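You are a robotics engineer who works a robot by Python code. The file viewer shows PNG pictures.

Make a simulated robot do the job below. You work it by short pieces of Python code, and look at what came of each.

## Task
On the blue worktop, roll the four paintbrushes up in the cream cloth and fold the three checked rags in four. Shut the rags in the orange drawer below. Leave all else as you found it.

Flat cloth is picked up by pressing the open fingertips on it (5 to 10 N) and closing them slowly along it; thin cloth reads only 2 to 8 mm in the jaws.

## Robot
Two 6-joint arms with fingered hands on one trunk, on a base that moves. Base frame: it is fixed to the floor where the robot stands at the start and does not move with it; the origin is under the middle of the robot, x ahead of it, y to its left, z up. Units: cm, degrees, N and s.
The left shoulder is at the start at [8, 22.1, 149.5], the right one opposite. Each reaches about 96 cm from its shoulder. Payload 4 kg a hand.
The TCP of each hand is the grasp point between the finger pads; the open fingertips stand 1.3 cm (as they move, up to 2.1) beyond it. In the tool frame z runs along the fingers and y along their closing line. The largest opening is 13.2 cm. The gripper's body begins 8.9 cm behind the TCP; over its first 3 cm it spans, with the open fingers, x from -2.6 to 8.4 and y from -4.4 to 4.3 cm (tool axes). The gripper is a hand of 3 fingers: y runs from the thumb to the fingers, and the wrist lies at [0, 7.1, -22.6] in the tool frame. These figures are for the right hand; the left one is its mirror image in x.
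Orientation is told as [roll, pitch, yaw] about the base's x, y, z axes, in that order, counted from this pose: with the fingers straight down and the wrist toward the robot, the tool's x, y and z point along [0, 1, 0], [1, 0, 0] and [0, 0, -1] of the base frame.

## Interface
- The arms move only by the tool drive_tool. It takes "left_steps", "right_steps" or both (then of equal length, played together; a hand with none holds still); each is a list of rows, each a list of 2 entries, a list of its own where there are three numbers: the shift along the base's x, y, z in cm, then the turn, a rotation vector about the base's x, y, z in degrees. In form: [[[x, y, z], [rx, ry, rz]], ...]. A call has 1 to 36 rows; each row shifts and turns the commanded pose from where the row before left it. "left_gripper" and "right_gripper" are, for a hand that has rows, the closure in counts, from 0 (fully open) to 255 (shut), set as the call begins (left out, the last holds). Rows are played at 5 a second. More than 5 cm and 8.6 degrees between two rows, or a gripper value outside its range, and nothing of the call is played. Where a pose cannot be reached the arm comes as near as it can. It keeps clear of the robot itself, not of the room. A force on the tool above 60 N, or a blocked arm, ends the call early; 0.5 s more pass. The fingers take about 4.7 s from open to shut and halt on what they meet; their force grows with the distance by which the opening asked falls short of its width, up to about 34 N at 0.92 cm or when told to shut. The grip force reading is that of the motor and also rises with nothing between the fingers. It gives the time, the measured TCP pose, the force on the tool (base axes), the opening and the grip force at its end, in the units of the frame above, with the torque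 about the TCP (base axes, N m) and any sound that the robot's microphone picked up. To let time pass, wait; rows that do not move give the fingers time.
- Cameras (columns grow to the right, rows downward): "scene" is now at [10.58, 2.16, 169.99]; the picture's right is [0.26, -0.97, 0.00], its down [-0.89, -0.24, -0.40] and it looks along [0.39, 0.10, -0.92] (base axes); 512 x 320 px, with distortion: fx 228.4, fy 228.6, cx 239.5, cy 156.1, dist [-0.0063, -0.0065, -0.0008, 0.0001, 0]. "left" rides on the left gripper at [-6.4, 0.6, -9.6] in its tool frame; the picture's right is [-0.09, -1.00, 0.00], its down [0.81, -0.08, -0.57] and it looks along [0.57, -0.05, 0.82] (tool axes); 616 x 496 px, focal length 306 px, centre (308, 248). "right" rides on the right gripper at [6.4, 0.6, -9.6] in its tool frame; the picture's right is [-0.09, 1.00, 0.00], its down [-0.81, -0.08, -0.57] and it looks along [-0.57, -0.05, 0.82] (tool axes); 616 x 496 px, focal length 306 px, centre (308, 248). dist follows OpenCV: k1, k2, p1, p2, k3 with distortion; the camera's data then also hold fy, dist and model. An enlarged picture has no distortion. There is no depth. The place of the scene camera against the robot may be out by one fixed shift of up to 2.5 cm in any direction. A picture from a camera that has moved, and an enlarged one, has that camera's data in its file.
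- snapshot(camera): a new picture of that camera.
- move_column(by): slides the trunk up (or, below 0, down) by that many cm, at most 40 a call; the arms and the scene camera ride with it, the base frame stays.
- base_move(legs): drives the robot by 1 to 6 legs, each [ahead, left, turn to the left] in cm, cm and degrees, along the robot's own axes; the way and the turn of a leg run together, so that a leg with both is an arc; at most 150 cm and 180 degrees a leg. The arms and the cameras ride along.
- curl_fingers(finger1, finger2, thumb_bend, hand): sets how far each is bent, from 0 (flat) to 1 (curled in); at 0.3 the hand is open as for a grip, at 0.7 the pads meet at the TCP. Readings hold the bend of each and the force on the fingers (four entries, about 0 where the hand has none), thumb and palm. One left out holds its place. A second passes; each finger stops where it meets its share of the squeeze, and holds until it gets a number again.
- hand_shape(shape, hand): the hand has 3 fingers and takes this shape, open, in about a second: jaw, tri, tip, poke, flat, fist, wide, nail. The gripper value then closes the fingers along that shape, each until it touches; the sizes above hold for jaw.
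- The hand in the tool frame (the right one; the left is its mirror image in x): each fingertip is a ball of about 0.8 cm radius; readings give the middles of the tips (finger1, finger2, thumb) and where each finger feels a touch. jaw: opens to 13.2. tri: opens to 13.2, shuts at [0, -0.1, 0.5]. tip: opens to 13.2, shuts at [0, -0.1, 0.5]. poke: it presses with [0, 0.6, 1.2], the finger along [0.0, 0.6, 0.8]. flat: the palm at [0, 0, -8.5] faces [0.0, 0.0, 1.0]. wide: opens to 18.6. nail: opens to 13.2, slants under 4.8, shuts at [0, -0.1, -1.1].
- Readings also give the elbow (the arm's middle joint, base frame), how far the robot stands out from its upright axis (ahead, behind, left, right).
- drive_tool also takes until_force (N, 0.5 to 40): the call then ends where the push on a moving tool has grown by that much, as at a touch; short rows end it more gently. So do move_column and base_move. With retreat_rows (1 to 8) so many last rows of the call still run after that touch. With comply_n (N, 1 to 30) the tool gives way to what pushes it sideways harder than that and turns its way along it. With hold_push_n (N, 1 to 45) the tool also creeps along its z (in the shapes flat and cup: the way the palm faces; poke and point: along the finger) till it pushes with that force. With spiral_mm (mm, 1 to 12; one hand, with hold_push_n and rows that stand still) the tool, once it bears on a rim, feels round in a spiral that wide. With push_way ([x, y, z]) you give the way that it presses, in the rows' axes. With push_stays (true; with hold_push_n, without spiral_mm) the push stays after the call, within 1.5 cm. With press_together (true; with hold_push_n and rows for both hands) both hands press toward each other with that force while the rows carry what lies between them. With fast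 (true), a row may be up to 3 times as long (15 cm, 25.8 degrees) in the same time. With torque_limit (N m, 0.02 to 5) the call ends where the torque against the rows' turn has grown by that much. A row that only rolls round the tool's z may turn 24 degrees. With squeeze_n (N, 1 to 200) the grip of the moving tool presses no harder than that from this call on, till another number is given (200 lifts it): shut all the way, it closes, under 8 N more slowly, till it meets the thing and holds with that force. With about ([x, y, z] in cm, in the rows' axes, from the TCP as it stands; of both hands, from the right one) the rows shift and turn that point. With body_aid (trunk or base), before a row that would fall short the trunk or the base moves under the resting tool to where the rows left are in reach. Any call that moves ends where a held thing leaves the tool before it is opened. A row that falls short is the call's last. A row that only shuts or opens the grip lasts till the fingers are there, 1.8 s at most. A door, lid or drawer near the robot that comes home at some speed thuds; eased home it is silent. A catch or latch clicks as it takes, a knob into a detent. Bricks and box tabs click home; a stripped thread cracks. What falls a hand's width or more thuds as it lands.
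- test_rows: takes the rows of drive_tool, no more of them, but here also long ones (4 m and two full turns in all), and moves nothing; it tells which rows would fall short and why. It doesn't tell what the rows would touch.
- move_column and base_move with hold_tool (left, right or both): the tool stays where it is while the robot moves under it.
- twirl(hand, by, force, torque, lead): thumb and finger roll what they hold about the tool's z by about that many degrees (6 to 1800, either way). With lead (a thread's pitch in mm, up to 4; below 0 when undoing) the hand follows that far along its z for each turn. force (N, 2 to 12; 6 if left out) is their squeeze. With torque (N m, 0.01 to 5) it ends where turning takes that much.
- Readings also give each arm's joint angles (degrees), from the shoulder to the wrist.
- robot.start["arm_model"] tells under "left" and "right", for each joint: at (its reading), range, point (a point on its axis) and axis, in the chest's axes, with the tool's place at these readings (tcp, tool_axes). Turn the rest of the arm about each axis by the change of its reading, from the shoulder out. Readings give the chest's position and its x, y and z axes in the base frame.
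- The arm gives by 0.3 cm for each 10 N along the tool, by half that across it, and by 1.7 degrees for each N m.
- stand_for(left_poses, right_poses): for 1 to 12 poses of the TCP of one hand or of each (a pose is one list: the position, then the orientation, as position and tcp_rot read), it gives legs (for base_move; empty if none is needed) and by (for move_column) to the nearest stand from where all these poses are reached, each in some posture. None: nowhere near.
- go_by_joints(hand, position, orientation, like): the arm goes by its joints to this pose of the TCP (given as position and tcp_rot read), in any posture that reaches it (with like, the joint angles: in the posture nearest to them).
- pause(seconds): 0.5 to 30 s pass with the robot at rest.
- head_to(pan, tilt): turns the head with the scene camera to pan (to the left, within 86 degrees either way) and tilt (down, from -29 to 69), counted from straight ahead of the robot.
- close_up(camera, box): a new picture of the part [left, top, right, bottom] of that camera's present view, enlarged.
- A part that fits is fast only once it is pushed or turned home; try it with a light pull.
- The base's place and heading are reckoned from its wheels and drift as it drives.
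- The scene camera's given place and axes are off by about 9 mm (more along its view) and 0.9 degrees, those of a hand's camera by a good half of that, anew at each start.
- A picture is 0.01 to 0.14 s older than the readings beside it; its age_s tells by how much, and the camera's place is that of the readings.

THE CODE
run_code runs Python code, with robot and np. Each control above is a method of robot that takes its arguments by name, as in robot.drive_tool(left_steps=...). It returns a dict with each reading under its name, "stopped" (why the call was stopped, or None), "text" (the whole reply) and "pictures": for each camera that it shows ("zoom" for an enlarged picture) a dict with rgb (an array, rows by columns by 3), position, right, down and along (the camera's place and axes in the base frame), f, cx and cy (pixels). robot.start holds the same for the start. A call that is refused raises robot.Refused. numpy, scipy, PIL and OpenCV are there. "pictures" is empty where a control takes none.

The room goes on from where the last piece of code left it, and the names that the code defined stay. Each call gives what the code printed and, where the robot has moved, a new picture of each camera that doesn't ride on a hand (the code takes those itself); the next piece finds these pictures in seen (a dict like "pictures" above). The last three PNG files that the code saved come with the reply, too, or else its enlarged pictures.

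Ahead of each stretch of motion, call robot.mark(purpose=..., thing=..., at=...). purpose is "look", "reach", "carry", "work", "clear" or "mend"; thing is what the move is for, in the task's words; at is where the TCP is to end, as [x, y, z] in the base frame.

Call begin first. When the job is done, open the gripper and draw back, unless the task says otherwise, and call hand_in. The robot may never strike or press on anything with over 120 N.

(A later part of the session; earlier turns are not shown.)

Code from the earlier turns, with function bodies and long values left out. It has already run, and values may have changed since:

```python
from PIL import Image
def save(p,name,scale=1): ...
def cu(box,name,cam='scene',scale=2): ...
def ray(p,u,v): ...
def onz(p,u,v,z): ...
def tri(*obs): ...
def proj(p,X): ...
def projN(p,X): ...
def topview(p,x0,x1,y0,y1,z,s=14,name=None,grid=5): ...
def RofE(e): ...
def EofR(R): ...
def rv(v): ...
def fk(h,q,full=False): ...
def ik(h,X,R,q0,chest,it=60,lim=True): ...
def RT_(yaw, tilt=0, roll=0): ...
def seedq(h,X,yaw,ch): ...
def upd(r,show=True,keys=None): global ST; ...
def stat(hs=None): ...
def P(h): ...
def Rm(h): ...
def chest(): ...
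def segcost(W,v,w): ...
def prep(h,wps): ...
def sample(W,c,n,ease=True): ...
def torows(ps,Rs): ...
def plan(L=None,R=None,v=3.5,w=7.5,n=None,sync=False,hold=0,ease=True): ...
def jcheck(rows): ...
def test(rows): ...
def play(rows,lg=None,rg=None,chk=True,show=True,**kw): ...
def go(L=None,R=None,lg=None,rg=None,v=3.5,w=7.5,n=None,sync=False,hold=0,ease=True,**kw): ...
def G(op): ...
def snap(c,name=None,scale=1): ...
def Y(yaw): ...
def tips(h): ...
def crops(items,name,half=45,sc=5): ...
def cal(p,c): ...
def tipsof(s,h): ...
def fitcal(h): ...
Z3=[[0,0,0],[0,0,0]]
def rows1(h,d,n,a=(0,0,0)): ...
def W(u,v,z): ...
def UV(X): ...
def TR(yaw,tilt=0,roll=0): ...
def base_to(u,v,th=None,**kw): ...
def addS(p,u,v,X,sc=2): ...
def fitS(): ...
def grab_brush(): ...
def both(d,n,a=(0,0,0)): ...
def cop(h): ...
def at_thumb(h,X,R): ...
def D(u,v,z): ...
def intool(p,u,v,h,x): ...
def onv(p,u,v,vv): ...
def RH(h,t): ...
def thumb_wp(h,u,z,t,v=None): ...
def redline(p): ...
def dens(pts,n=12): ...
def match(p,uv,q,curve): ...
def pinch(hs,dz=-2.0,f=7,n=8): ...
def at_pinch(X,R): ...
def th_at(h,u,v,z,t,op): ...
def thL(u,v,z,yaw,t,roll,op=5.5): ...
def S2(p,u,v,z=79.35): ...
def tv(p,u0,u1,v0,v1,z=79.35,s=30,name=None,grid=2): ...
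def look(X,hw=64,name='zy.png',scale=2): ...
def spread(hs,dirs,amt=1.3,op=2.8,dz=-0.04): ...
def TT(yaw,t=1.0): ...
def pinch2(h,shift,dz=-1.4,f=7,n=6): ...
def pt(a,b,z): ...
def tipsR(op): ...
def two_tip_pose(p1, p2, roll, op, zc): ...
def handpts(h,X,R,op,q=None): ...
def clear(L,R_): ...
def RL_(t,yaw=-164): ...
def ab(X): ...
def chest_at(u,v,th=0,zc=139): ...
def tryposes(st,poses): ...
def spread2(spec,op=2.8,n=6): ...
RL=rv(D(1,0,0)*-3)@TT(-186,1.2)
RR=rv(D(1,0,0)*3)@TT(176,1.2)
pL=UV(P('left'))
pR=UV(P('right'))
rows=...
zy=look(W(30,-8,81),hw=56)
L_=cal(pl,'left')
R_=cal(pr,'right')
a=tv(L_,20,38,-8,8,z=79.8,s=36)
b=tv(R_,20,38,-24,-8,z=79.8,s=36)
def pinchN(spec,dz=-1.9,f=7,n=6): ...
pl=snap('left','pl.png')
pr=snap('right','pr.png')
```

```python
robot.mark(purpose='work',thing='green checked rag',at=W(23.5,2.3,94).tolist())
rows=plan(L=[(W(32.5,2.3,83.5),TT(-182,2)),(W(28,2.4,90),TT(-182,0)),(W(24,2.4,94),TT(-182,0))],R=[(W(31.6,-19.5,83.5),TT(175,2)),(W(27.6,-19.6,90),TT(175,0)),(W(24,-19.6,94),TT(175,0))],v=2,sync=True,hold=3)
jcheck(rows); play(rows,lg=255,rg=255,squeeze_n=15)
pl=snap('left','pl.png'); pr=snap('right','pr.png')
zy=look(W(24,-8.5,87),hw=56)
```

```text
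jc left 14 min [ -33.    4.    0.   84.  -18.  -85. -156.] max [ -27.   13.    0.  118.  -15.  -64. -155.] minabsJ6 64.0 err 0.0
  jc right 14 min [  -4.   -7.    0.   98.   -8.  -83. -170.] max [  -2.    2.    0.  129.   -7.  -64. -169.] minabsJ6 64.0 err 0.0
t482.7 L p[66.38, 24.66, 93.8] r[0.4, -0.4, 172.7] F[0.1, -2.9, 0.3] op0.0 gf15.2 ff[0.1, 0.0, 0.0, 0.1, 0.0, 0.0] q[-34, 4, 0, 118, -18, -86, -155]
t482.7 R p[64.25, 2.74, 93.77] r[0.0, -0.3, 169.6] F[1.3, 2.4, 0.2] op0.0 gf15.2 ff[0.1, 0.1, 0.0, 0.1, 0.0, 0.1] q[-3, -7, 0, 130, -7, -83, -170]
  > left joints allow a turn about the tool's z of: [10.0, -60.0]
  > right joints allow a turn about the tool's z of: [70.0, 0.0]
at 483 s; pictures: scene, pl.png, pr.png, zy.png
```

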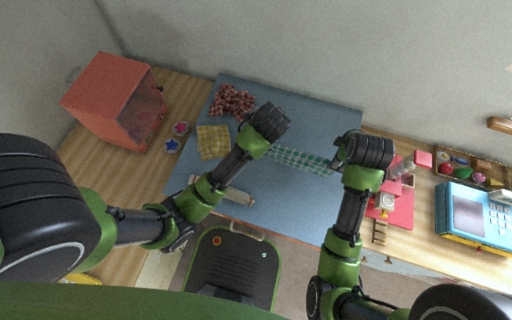

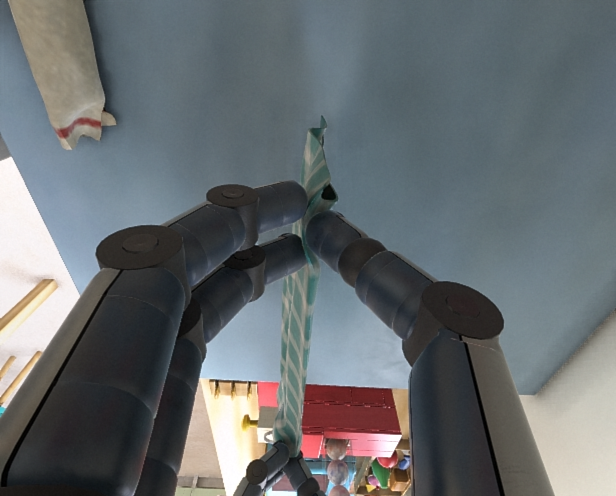

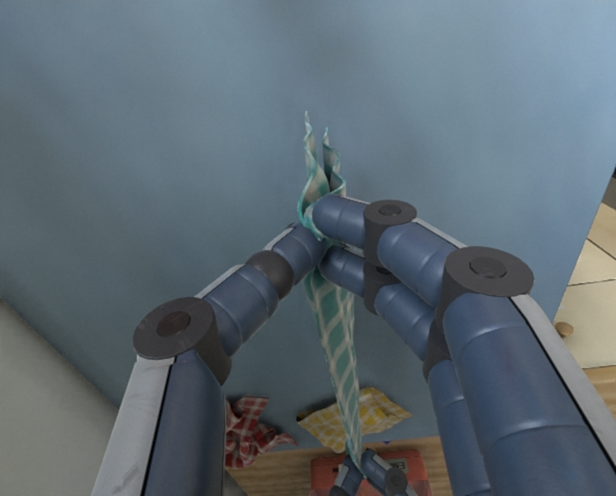

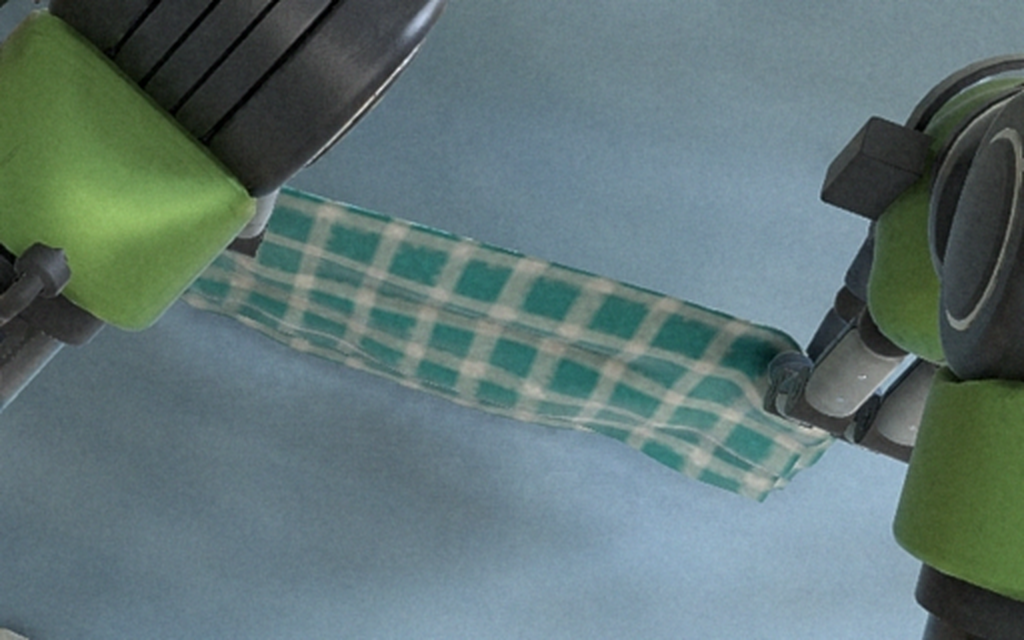

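```python
z=cal(zy,'scene'); R_=cal(pr,'right'); print(UV(tri((R_,327,127),(z,765/2,500/2))[0]))
path=[(23.6,92.3),(24.8,90),(28,87.8),(32.5,84.8),(37,81.5)]
rows=plan(L=[(W(u+k,2.2,z_),TT(-184,0)) for (u,z_),k in zip(path,[.5,.9,1.1,1.1,1.1])],R=[(W(u-k,-19.5,z_),TT(174,0)) for (u,z_),k in zip(path,[.5,.9,1.1,1.1,1.1])],v=1.4,sync=True,hold=1)
jcheck(rows); play(rows)
pl=snap('left','pl.png'); pr=snap('right','pr.png')
zy=look(W(32,-8.5,81),hw=56)
```

```text
[ 22.96 -21.33  83.54]
  jc left 17 min [ -33.    3.    0.   76.  -17.  -84. -158.] max [ -25.   19.    0.  117.  -14.  -57. -156.] minabsJ6 57.0 err 0.0
  jc right 17 min [  -4.  -10.    0.   94.   -9.  -82. -170.] max [  -2.    6.    0.  129.   -8.  -60. -167.] minabsJ6 60.0 err 0.0
t487.6 L p[80.46, 23.06, 81.54] r[-0.1, 0.3, 170.3] F[-0.1, -0.9, 1.4] op0.0 gf15.0 ff[0.0, 0.1, 0.0, 0.0, 0.0, 0.0] q[-26, 18, 0, 78, -14, -58, -158]
t487.6 R p[76.16, 1.6, 81.48] r[0.0, 0.1, 168.2] F[0.2, 1.4, 0.4] op0.0 gf15.1 ff[0.1, 0.0, 0.0, 0.0, 0.1, 0.0] q[-2, 5, 0, 94, -8, -60, -167]
  > left joints allow a turn about the tool's z of: [10.0, -140.0]
  > right joints allow a turn about the tool's z of: [110.0, 0.0]
at 488 s; pictures: scene, pl.png, pr.png, zy.png
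```

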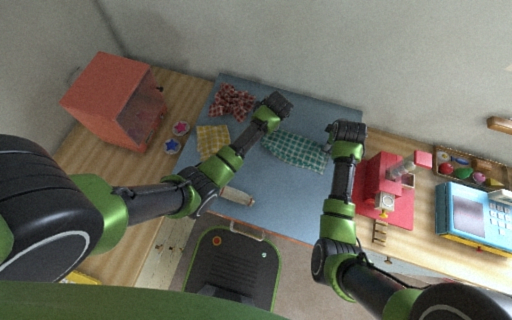

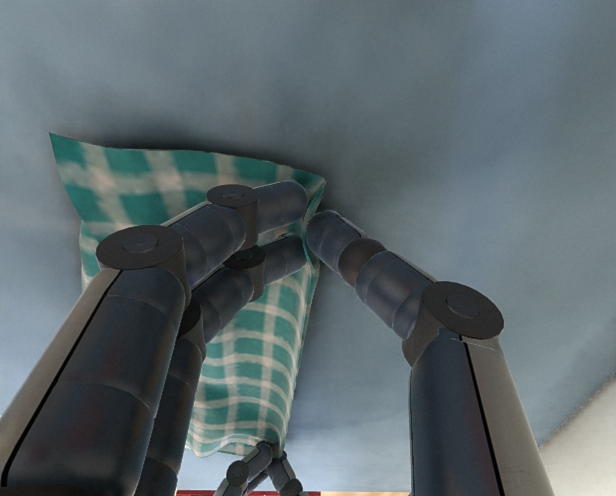

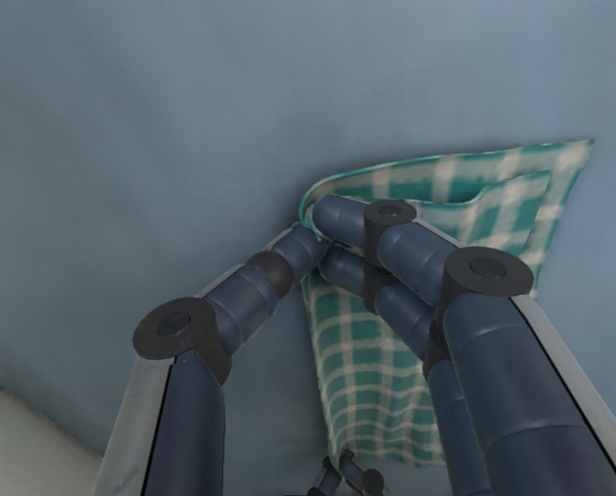

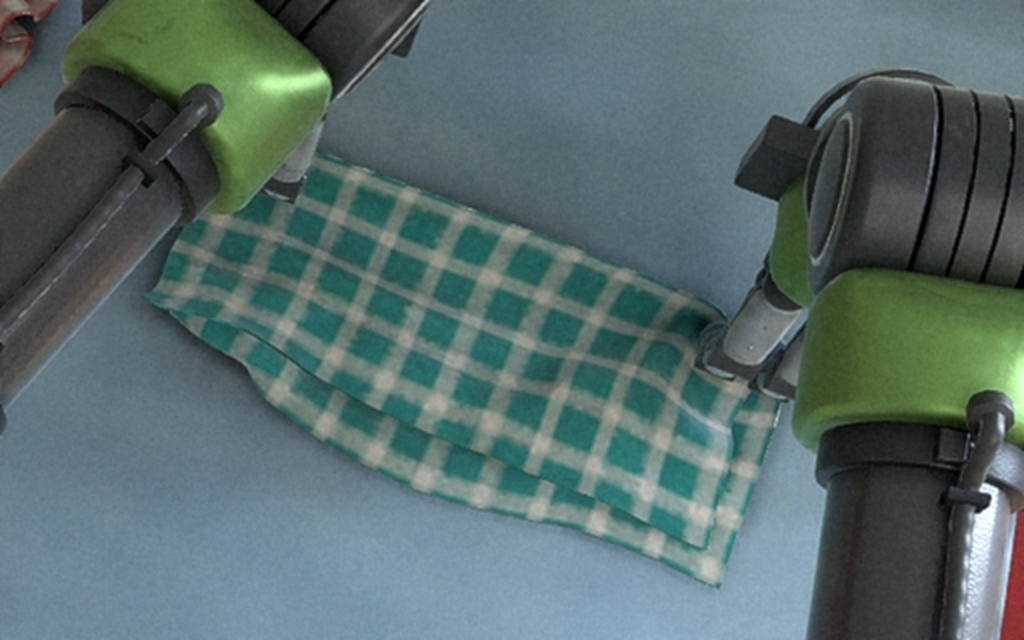

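```python
robot.mark(purpose='clear',thing='green checked rag',at=W(39.8,2.2,82).tolist())
rows={h:[Z3]+rows1(h,D(2.2,0,.5),5)[h] for h in ('left','right')}
play(rows,lg=G(2.9),rg=G(3.0),chk=False,show=False)
robot.mark(purpose='reach',thing='green checked rag',at=W(30.5,-18,80.7).tolist())
pL=UV(P('left')); pR=UV(P('right'))
rows=plan(L=[(W(pL[0]+.3,pL[1],85),TT(-184,0)),(W(38,22,90),TT(-165,0))],R=[(W(pR[0]+.3,pR[1],85),TT(172,0)),(W(30.5,-18,85),TT(92,0))],sync=True,hold=1)
jcheck(rows); play(rows)
pr=snap('right','pr.png')
zy=look(W(32,-8.5,81),hw=56); z=cal(zy,'scene'); R_=cal(pr,'right')
a=tv(R_,22,42,-26,-6,z=79.5,s=32); b=tv(z,22,42,-24,8,z=79.5,s=32)
Image.fromarray(np.hstack([b,a])).save('t.png')
```

```text
> left joints allow a turn about the tool's z of: [10.0, -110.0]
  > right joints allow a turn about the tool's z of: [110.0, 0.0]
  jc left 15 min [ -24.   15.    0.   75.  -15.  -73. -164.] max [  -5.   23.    0.   97.  -11.  -59. -157.] minabsJ6 59.0 err 0.0
  jc right 15 min [ -12.   10.    0.   91.  -42. -109. -167.] max [ -2.  12.   0.  94.  -9. -63. -90.] minabsJ6 63.0 err 0.0
t493.4 L p[82.26, 42.83, 89.99] r[0.2, -0.3, -170.3] F[-0.2, -0.3, 0.7] op3.0 gf0.1 ff[0.1, 0.0, 0.0, 0.0, 0.1, 0.0] q[-5, 14, 0, 97, -11, -73, -163]
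t493.4 R p[70.98, 3.76, 84.99] r[0.1, 0.2, 86.5] F[1.2, 0.1, 0.0] op3.11 gf0.0 ff[0.1, 0.1, 0.1, 0.0, 0.0, 0.1] q[-12, 10, 0, 94, -42, -109, -90]
  > left joints allow a turn about the tool's z of: [0.0, -90.0]
  > right joints allow a turn about the tool's z of: [10.0, -80.0]
at 493 s; pictures: scene, pr.png, zy.png, t.png
```

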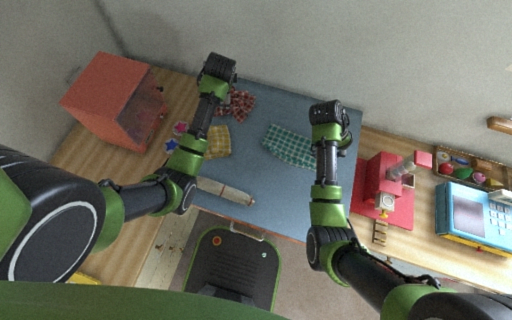

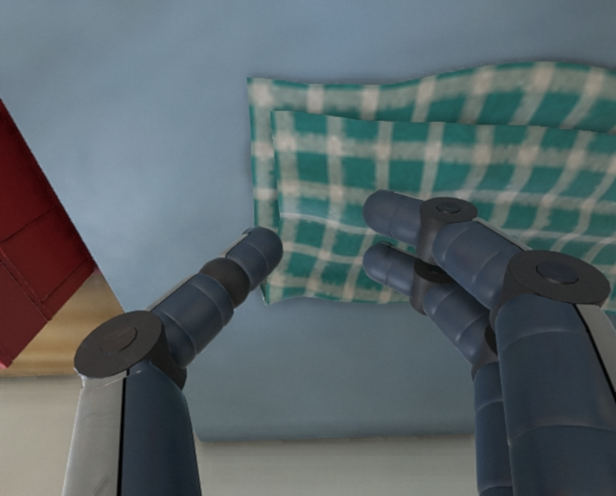

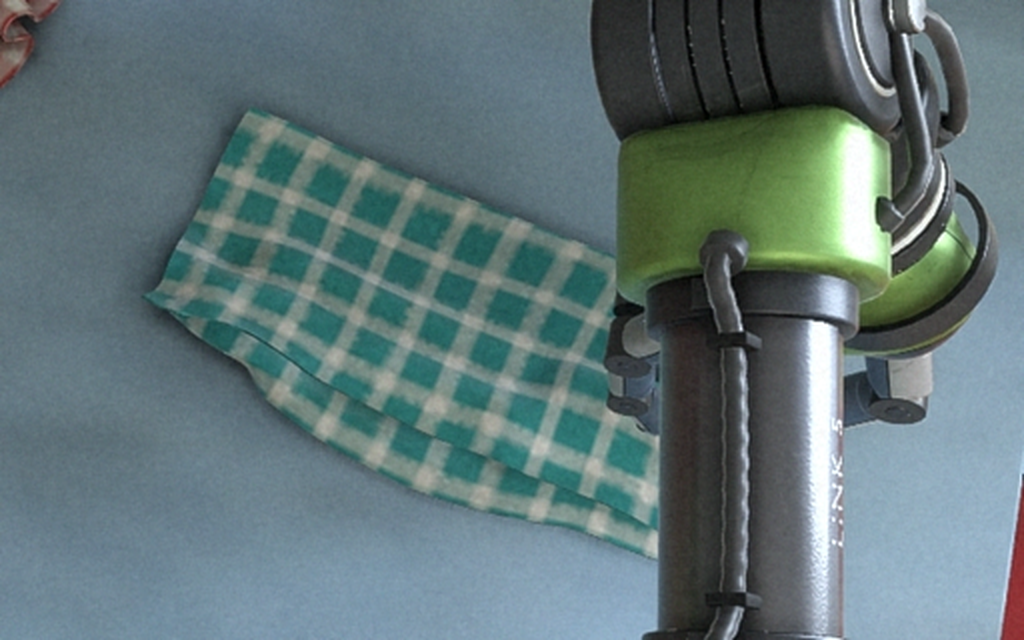

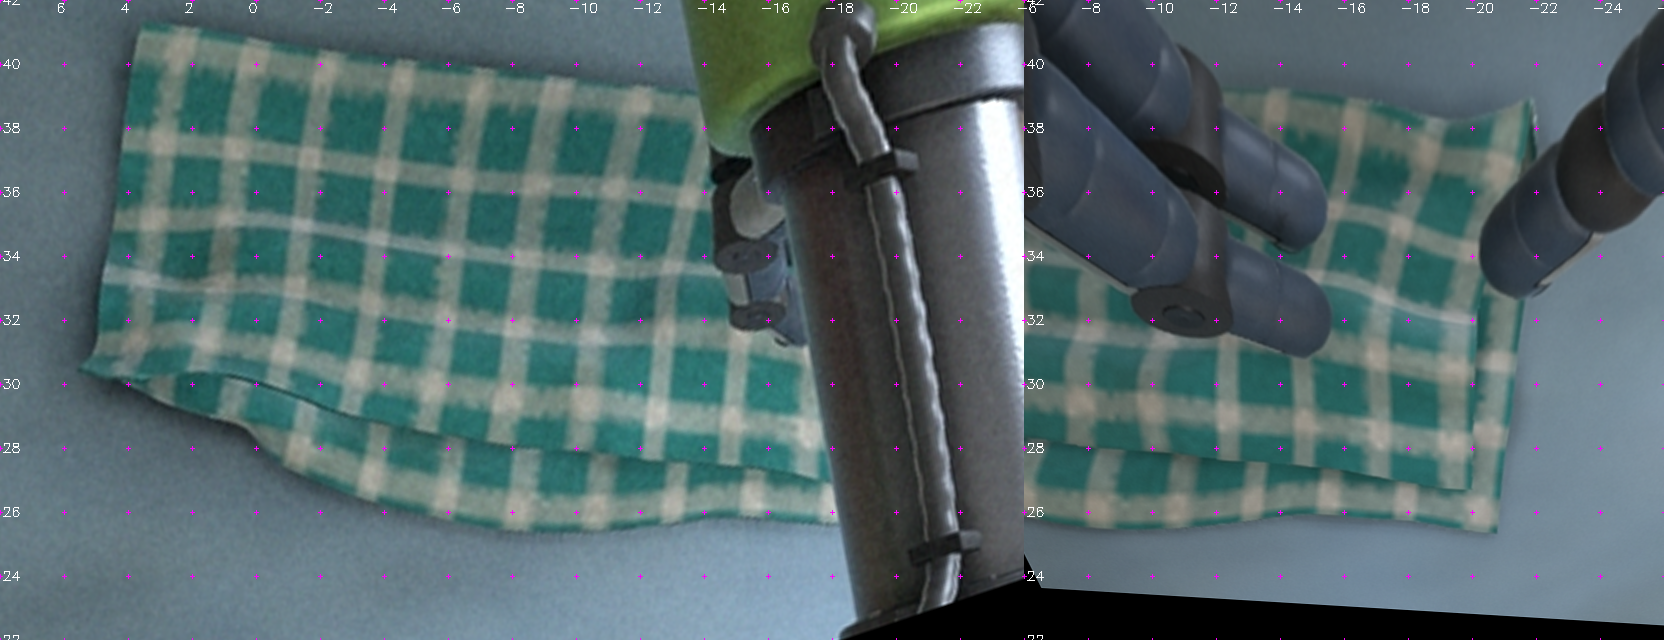

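```python
pl=snap('left','pl.png'); L_=cal(pl,'left')
c=proj(L_,W(34,4,80)); print(c)
zl=cu([int(c[0]-80),int(c[1]-64),int(c[0]+80),int(c[1]+64)],'zl.png',cam='left',scale=2)
zs=look(W(32,1,80),hw=24,name='zs.png')
```

```text
[198.01 314.95]
at 493 s; pictures: pl.png, zl.png, zs.png
```

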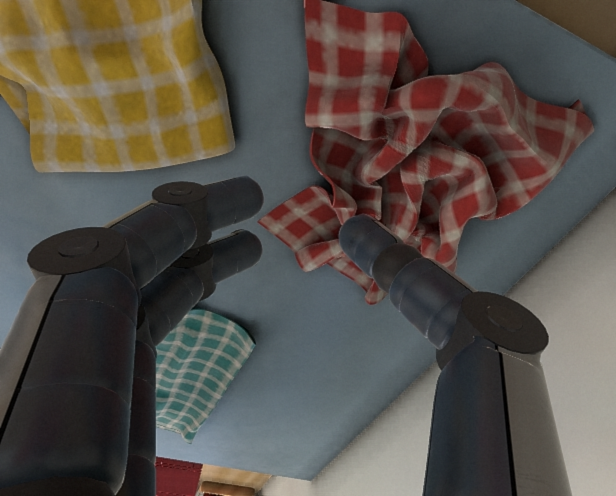

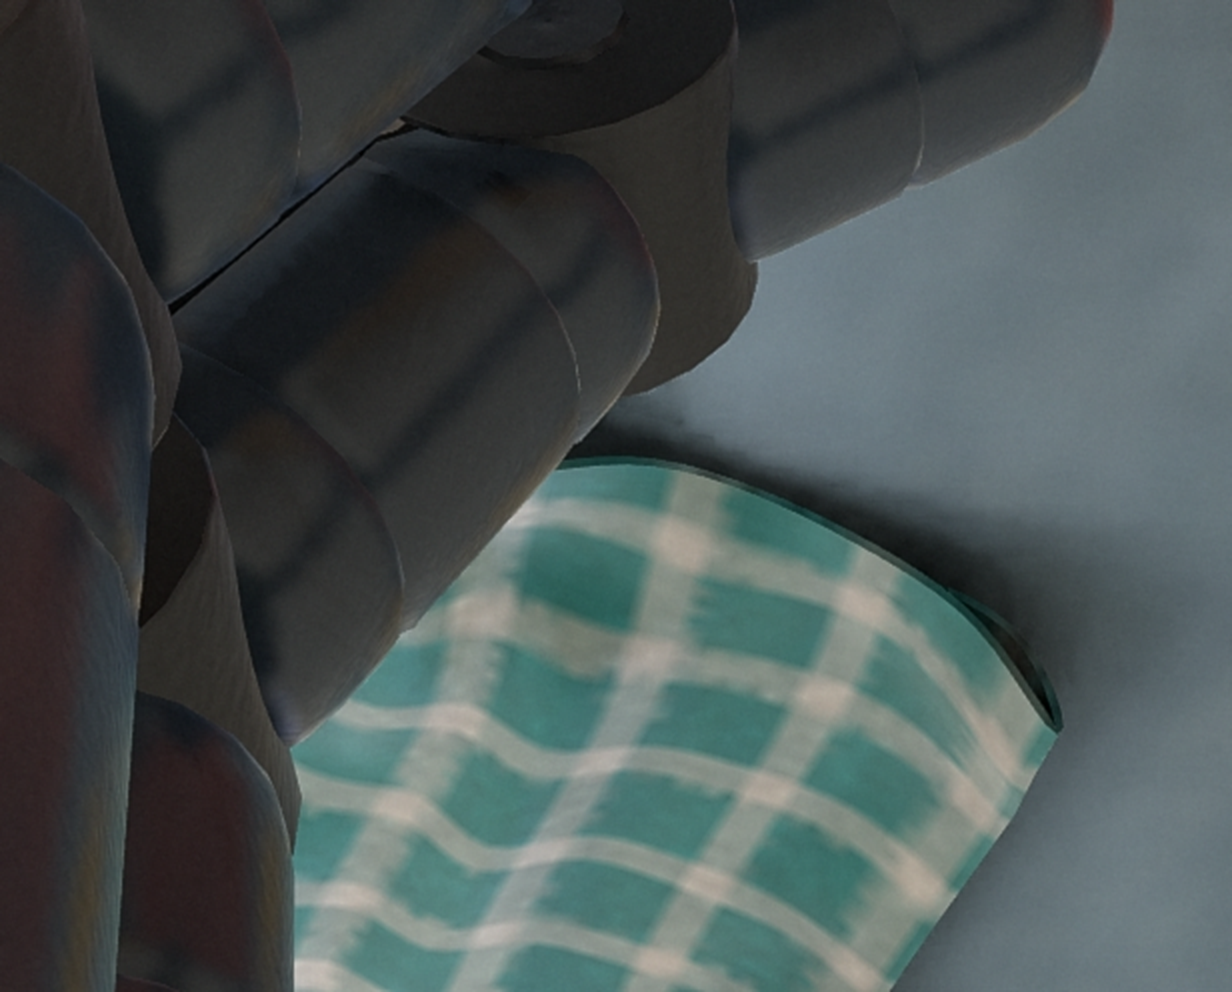

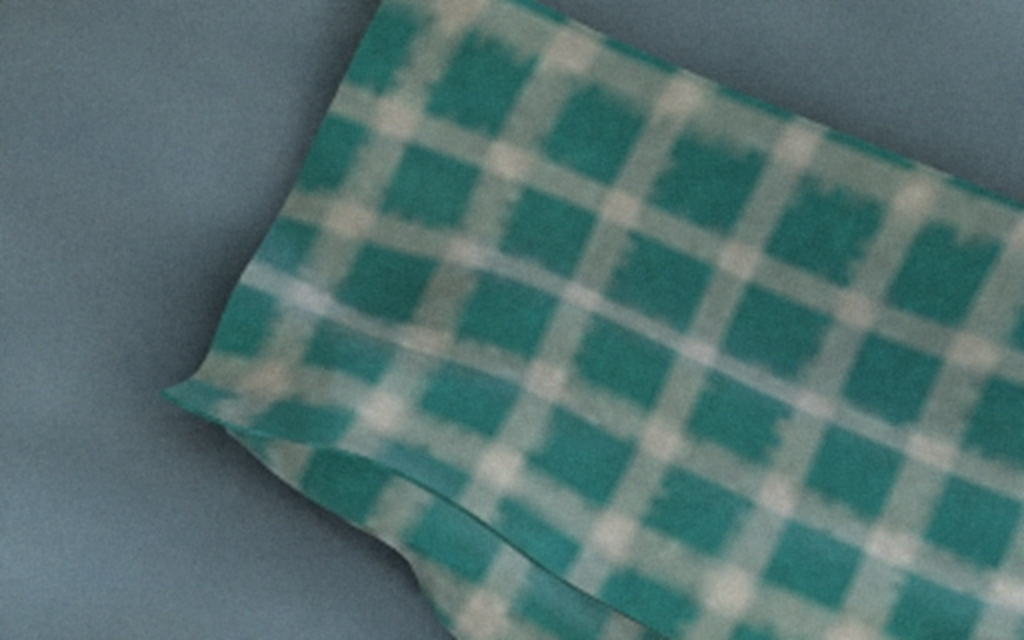

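```python
d=np.array([-np.cos(np.radians(84.5)),-np.sin(np.radians(84.5))]); r_=np.array([d[1],-d[0]]); S0=np.array([34.5,4.3])
go(R=[(W(32.1,-18.55,81.6),TT(85,2))],hold=1)
print([UV(t) for t in tips('right')])
pr=snap('right','pr0.png')
pinch2('right',D(*(-d*1.3),0),dz=-1.6)
pr=snap('right','pr.png')
```

```text
t494.3 R p[72.43, 2.89, 81.61] r[0.1, -2.0, 79.6] F[0.7, 0.4, 0.1] op3.11 gf0.0 ff[0.1, 0.0, 0.1, 0.0, 0.0, 0.1] q[-9, 13, 0, 86, -38, -107, -82]
  > right joints allow a turn about the tool's z of: [10.0, -90.0]
[array([ 31.13, -16.28,  81.24]), array([ 33.49, -16.43,  81.11]), array([ 31.79, -20.98,  81.12])]
STOPPED: stopped in row 4 (right hand): the force on the tool changed by as much as was asked; the commanded pose now lies on the row's line, as far along as the tool got
  > right joints allow a turn about the tool's z of: [10.0, -90.0]
  > stopped in row 4 (right hand): the force on the tool changed by as much as was asked; the commanded pose now lies on the row's line, as far along as the tool got
  > right joints allow a turn about the tool's z of: [20.0, -90.0]
cop (array([ 0.75, -0.43,  6.4 ]), array([-2.12, -3.87])) [array([ 31.18, -16.25,  80.19]), array([ 33.53, -16.39,  80.06]), array([ 31.84, -20.95,  80.09])]
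t499.0 R p[72.7, 4.17, 80.62] r[0.0, -1.9, 79.6] F[0.1, -0.6, 6.3] op0.0 gf7.5 ff[0.1, 0.1, 0.0, 0.0, 0.0, 0.1] q[-11, 14, 0, 83, -38, -106, -79]
  > right joints allow a turn about the tool's z of: [10.0, -90.0]
at 499 s; pictures: scene, pr0.png, pr.png
```

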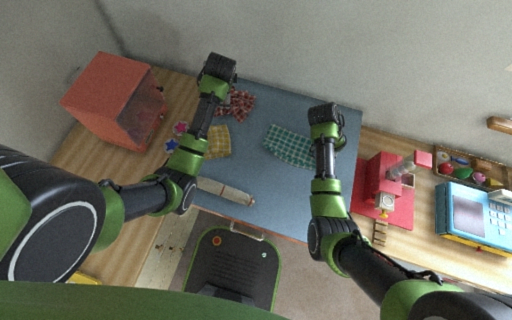

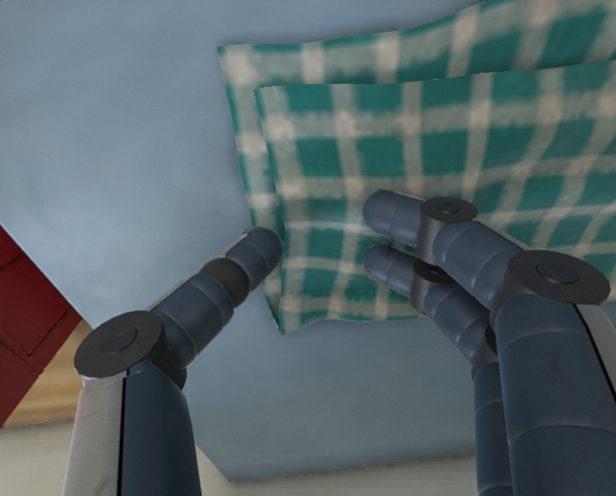

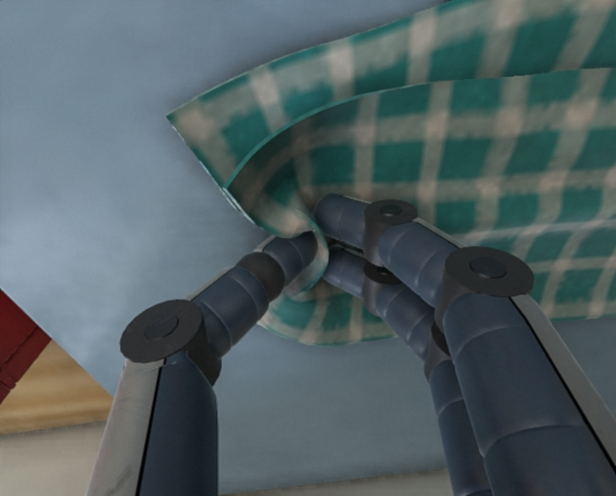

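```python
def RF(t,lean=0,yaw=85): # t: body toward robot (neg); lean about the ridge axis
    return rv(D(-d[1],d[0],0)*lean)@rv(D(*(-d),0)*t)@TR(yaw)
def ab(X): q=UV(X)[:2]-S0; return np.round([q@d,q@r_],2)
print(ab(P('right')))
robot.mark(purpose='work',thing='green checked rag',at=pt(6,0,82.5).tolist())
b0=ab(P('right'))[1]
rows=plan(R=[(pt(20.8,b0,82.3),RF(-2)),(pt(17.5,b0,85.3),RF(-5)),(pt(13.5,b0,87.2),RF(-7))],v=1.5,hold=1)
jcheck(rows); play(rows,rg=255,squeeze_n=18)
pr=snap('right','pr.png')
```

```text
[21.75  0.21]
  jc right 11 min [ -22.   14.    0.   83.  -42. -116.  -79.] max [ -12.   17.    0.   89.  -38. -107.  -73.] minabsJ6 107.0 err 0.0
t501.6 R p[74.33, 12.28, 86.88] r[-7.1, -0.2, 79.3] F[0.6, 0.3, -0.1] op0.0 gf17.8 ff[0.1, 0.1, 0.1, 0.1, 0.1, 0.1] q[-22, 16, 0, 89, -42, -116, -72]
  > right joints allow a turn about the tool's z of: [0.0, -100.0]
at 502 s; pictures: scene, pr.png
```

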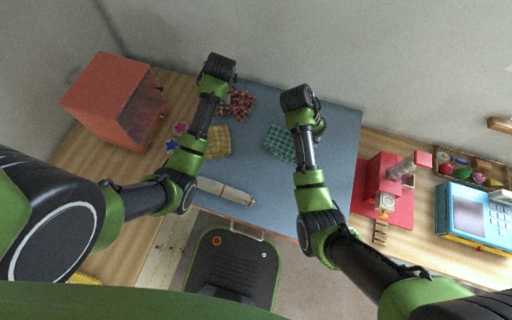

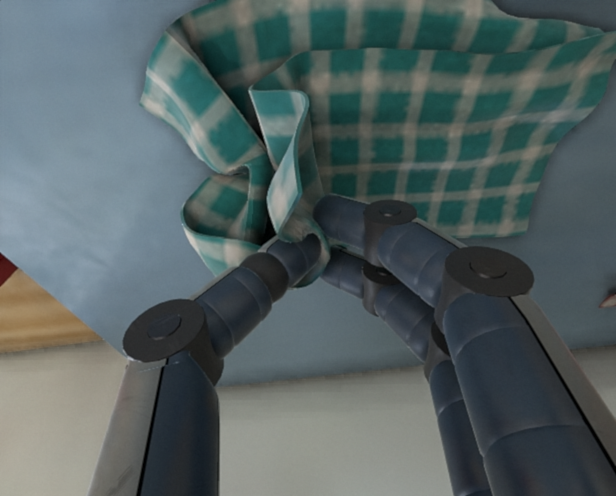

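```python
zr=cu([120,40,400,266],'zr.png',cam='right',scale=2)
pl=snap('left'); L_=cal(pl,'left'); c=proj(L_,P('right')-[0,0,4]); print(c)
zl=cu([int(c[0]-70),int(c[1]-56),int(c[0]+70),int(c[1]+56)],'zl.png',cam='left',scale=1)
zy=look(W(32,-10,82),hw=40)
```

```text
[161.88 409.67]
at 502 s; pictures: zr.png, zl.png, zy.png
```

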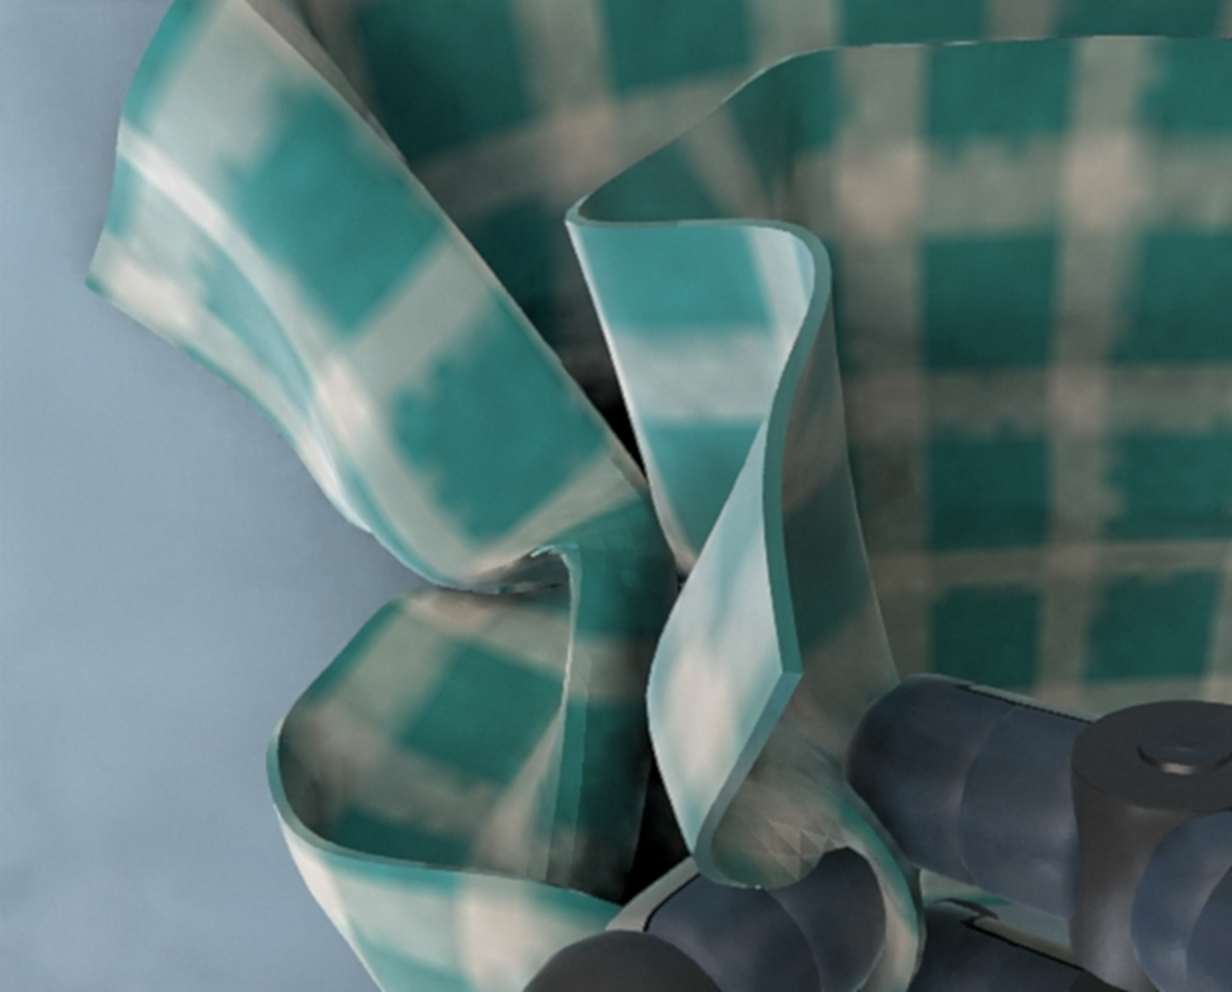

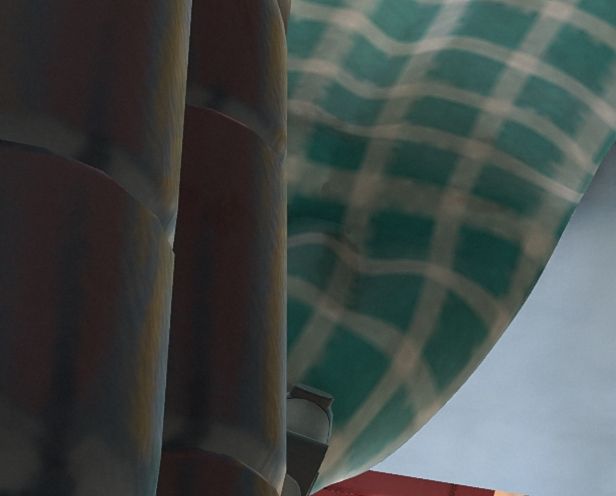

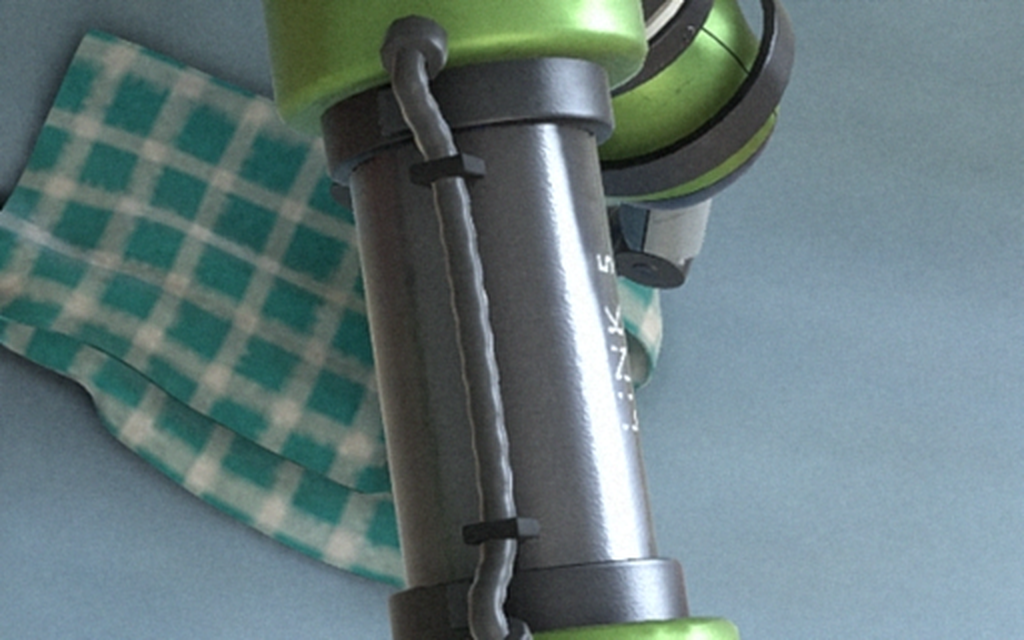

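```python
R_=cal(pr,'right')
for nm,px in dict(corner=(140,102),mid1=(222,172),mid2=(248,166),loop=(183,212),far=(215,272),topedge=(300,52),botedge=(200,8)).items():
    print(nm,[ab(onz(R_,*px,zz)) for zz in (79.5,81,83)])
print('leftend',ab(onz(R_,527,233,80)),ab(onz(R_,612,32,80.5)))
print(ab(P('right')),UV(R_['position']))
```

```text
corner [array([21.67,  3.86]), array([20.89,  4.25]), array([19.85,  4.77])]
mid1 [array([18.8 , -0.16]), array([18.3 ,  0.61]), array([17.62,  1.65])]
mid2 [array([17.26,  0.06]), array([16.91,  0.81]), array([16.43,  1.82])]
loop [array([21.97, -2.62]), array([21.16, -1.61]), array([20.08, -0.27])]
far [array([21.59, -8.16]), array([20.82, -6.63]), array([19.79, -4.58])]
topedge [array([13.81,  5.2 ]), array([13.78,  5.46]), array([13.74,  5.81])]
botedge [array([17.66,  7.08]), array([17.27,  7.16]), array([16.74,  7.27])]
leftend [ 0.01 -6.19] [1.22 4.92]
[13.48  0.17] [25.3  -8.39 95.21]
at 502 s; pictures: none, as the robot has not moved
```

```python
robot.mark(purpose='work',thing='green checked rag',at=pt(6,0,82.5).tolist())
rows=plan(R=[(pt(9.3,.8,85.8),RF(-7,0,90)),(pt(6.6,1.0,83.2),RF(-5,0,90))],v=1.5,hold=1)
jcheck(rows); play(rows)
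pr=snap('right','pr.png'); R_=cal(pr,'right')
a=tv(R_,22,44,-20,8,z=79.8,s=32,name='t.png')
```

```text
jc right 9 min [ -29.   17.    0.   75.  -42. -115.  -72.] max [ -23.   22.    0.   88.  -39. -112.  -66.] minabsJ6 112.0 err 0.0
t504.4 R p[74.76, 19.17, 83.37] r[-4.9, 0.2, 84.3] F[0.7, -0.1, 0.6] op0.0 gf18.4 ff[0.1, 0.0, 0.1, 0.0, 0.0, 0.0] q[-29, 21, 0, 76, -39, -112, -67]
  > right joints allow a turn about the tool's z of: [0.0, -100.0]
at 504 s; pictures: scene, pr.png, t.png
```

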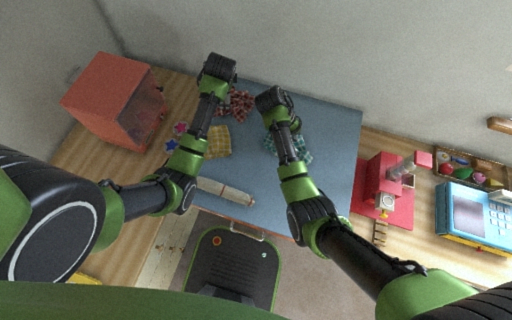

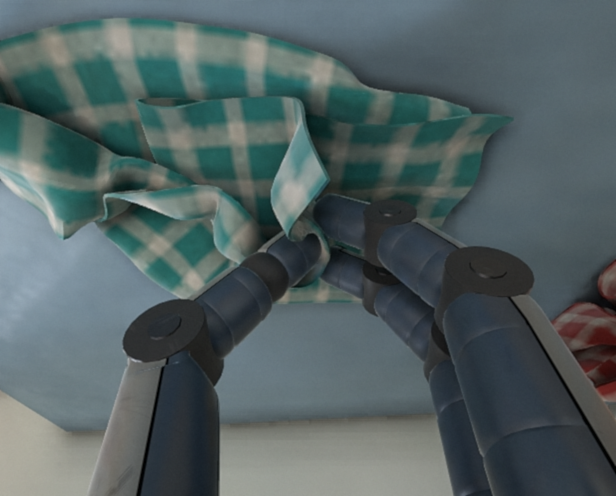

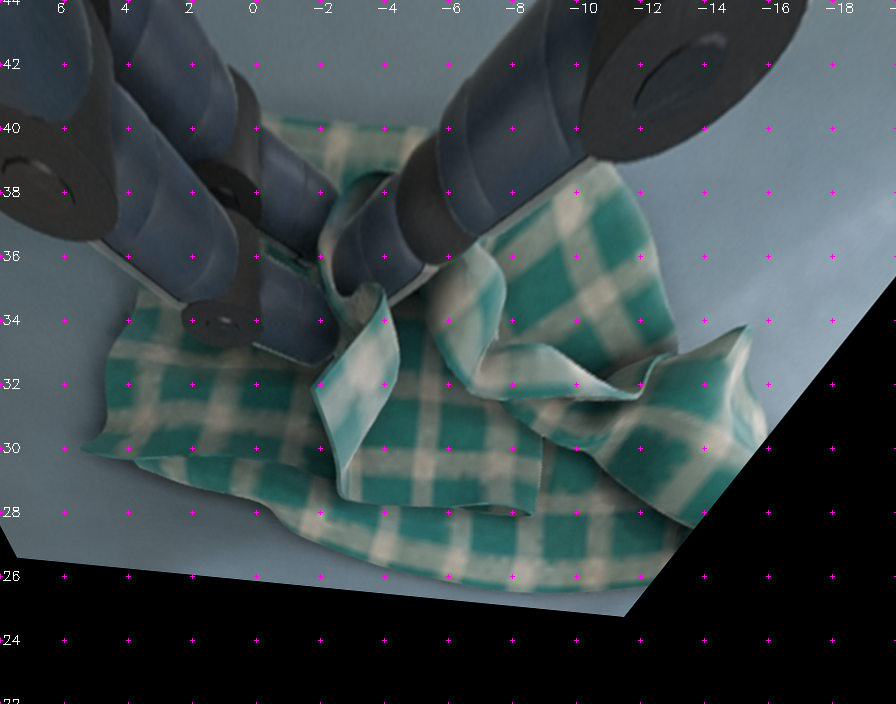

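```python
rows={'right':[[[0,0,-.4],[0,0,0]]]*2+rows1('right',D(*(-d*3.2),-.2),6)['right']}
play(rows,rg=G(2.8),chk=False,show=False)
robot.mark(purpose='reach',thing='green checked rag',at=W(31,-14,81).tolist())
rows=plan(R=[(pt(3,1,85),RF(-7,0,95)),(pt(8,1.5,87.5),RF(-3,0,105)),(W(31,-14,86.5),TT(130,0))],v=2.8,hold=1)
jcheck(rows); play(rows)
pr=snap('right','pr.png'); R_=cal(pr,'right')
zy=look(W(32,-6,82),hw=40); z=cal(zy,'scene')
a=tv(R_,22,44,-20,8,z=80,s=26); b=tv(z,22,44,-20,8,z=80,s=26)
Image.fromarray(np.hstack([b,a])).save('t.png')
```

```text
> right joints allow a turn about the tool's z of: [10.0, -110.0]
  jc right 10 min [ -33.    7.    0.   71.  -43. -111. -117.] max [-16.  25.   0. 101. -37. -91. -64.] minabsJ6 91.0 err 0.0
t508.7 R p[71.82, 7.62, 86.51] r[-0.1, 0.0, 124.6] F[0.7, 0.5, -0.5] op2.67 gf0.1 ff[0.1, 0.1, 0.0, 0.0, 0.1, 0.1] q[-16, 6, 0, 102, -37, -91, -117]
  > right joints allow a turn about the tool's z of: [40.0, -50.0]
at 509 s; pictures: scene, pr.png, zy.png, t.png
```

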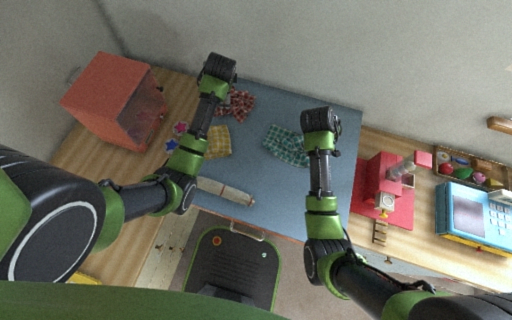

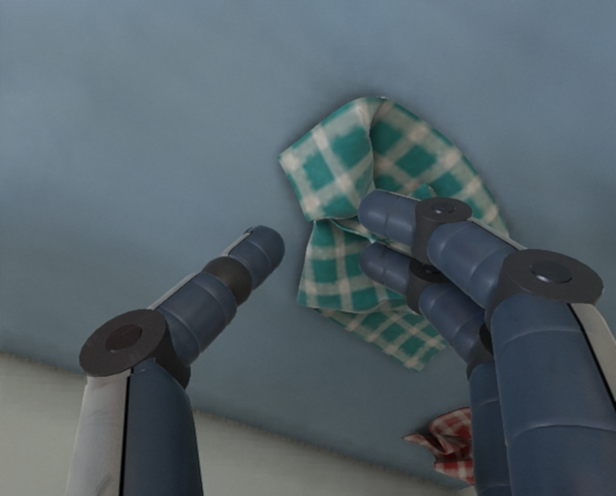

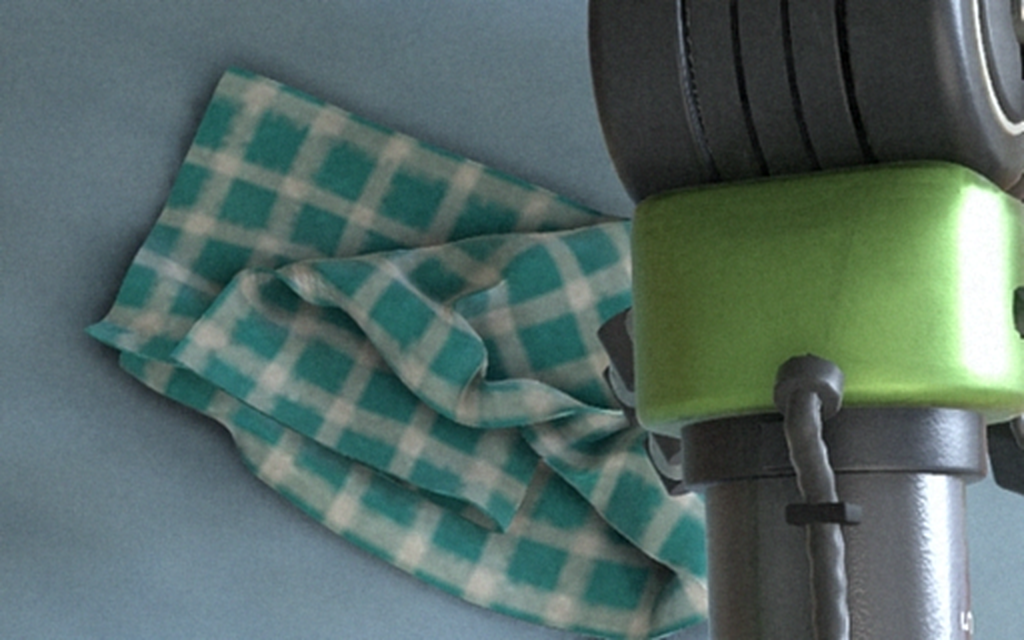

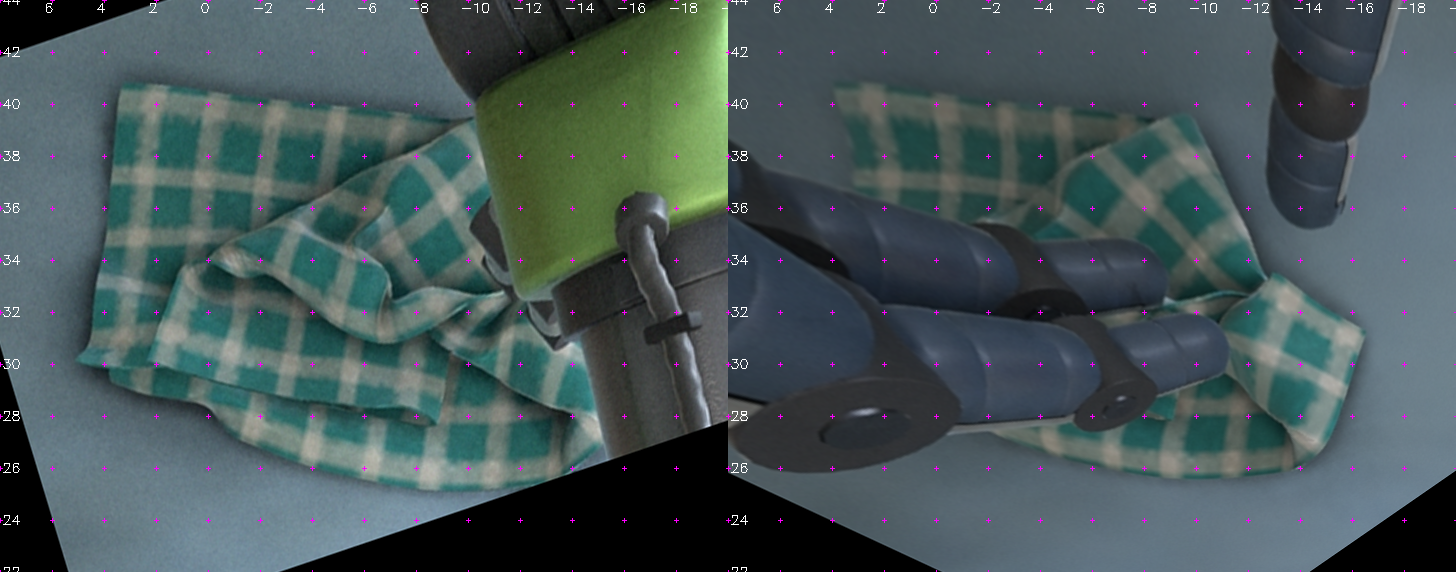

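```python
go(R=[(W(29.4,-13.9,83.0),TT(160,1))],lg=None,rg=G(2.45),hold=1)
pr=snap('right','pr0.png'); R_=cal(pr,'right')
a=tv(R_,22,38,-20,-4,z=79.8,s=36,name='t.png')
print([UV(t) for t in tips('right')])
```

```text
t510.7 R p[70.24, 7.78, 82.98] r[0.3, -0.8, 154.6] F[0.4, -0.1, 0.2] op2.3 gf0.0 ff[0.0, 0.0, 0.0, 0.1, 0.1, 0.0] q[-14, -1, 0, 104, -24, -72, -143]
  > right joints allow a turn about the tool's z of: [70.0, -20.0]
[array([ 27.11, -14.35,  82.43]), array([ 27.88, -12.2 ,  82.35]), array([ 31.39, -14.75,  82.49])]
at 511 s; pictures: scene, pr0.png, t.png
```

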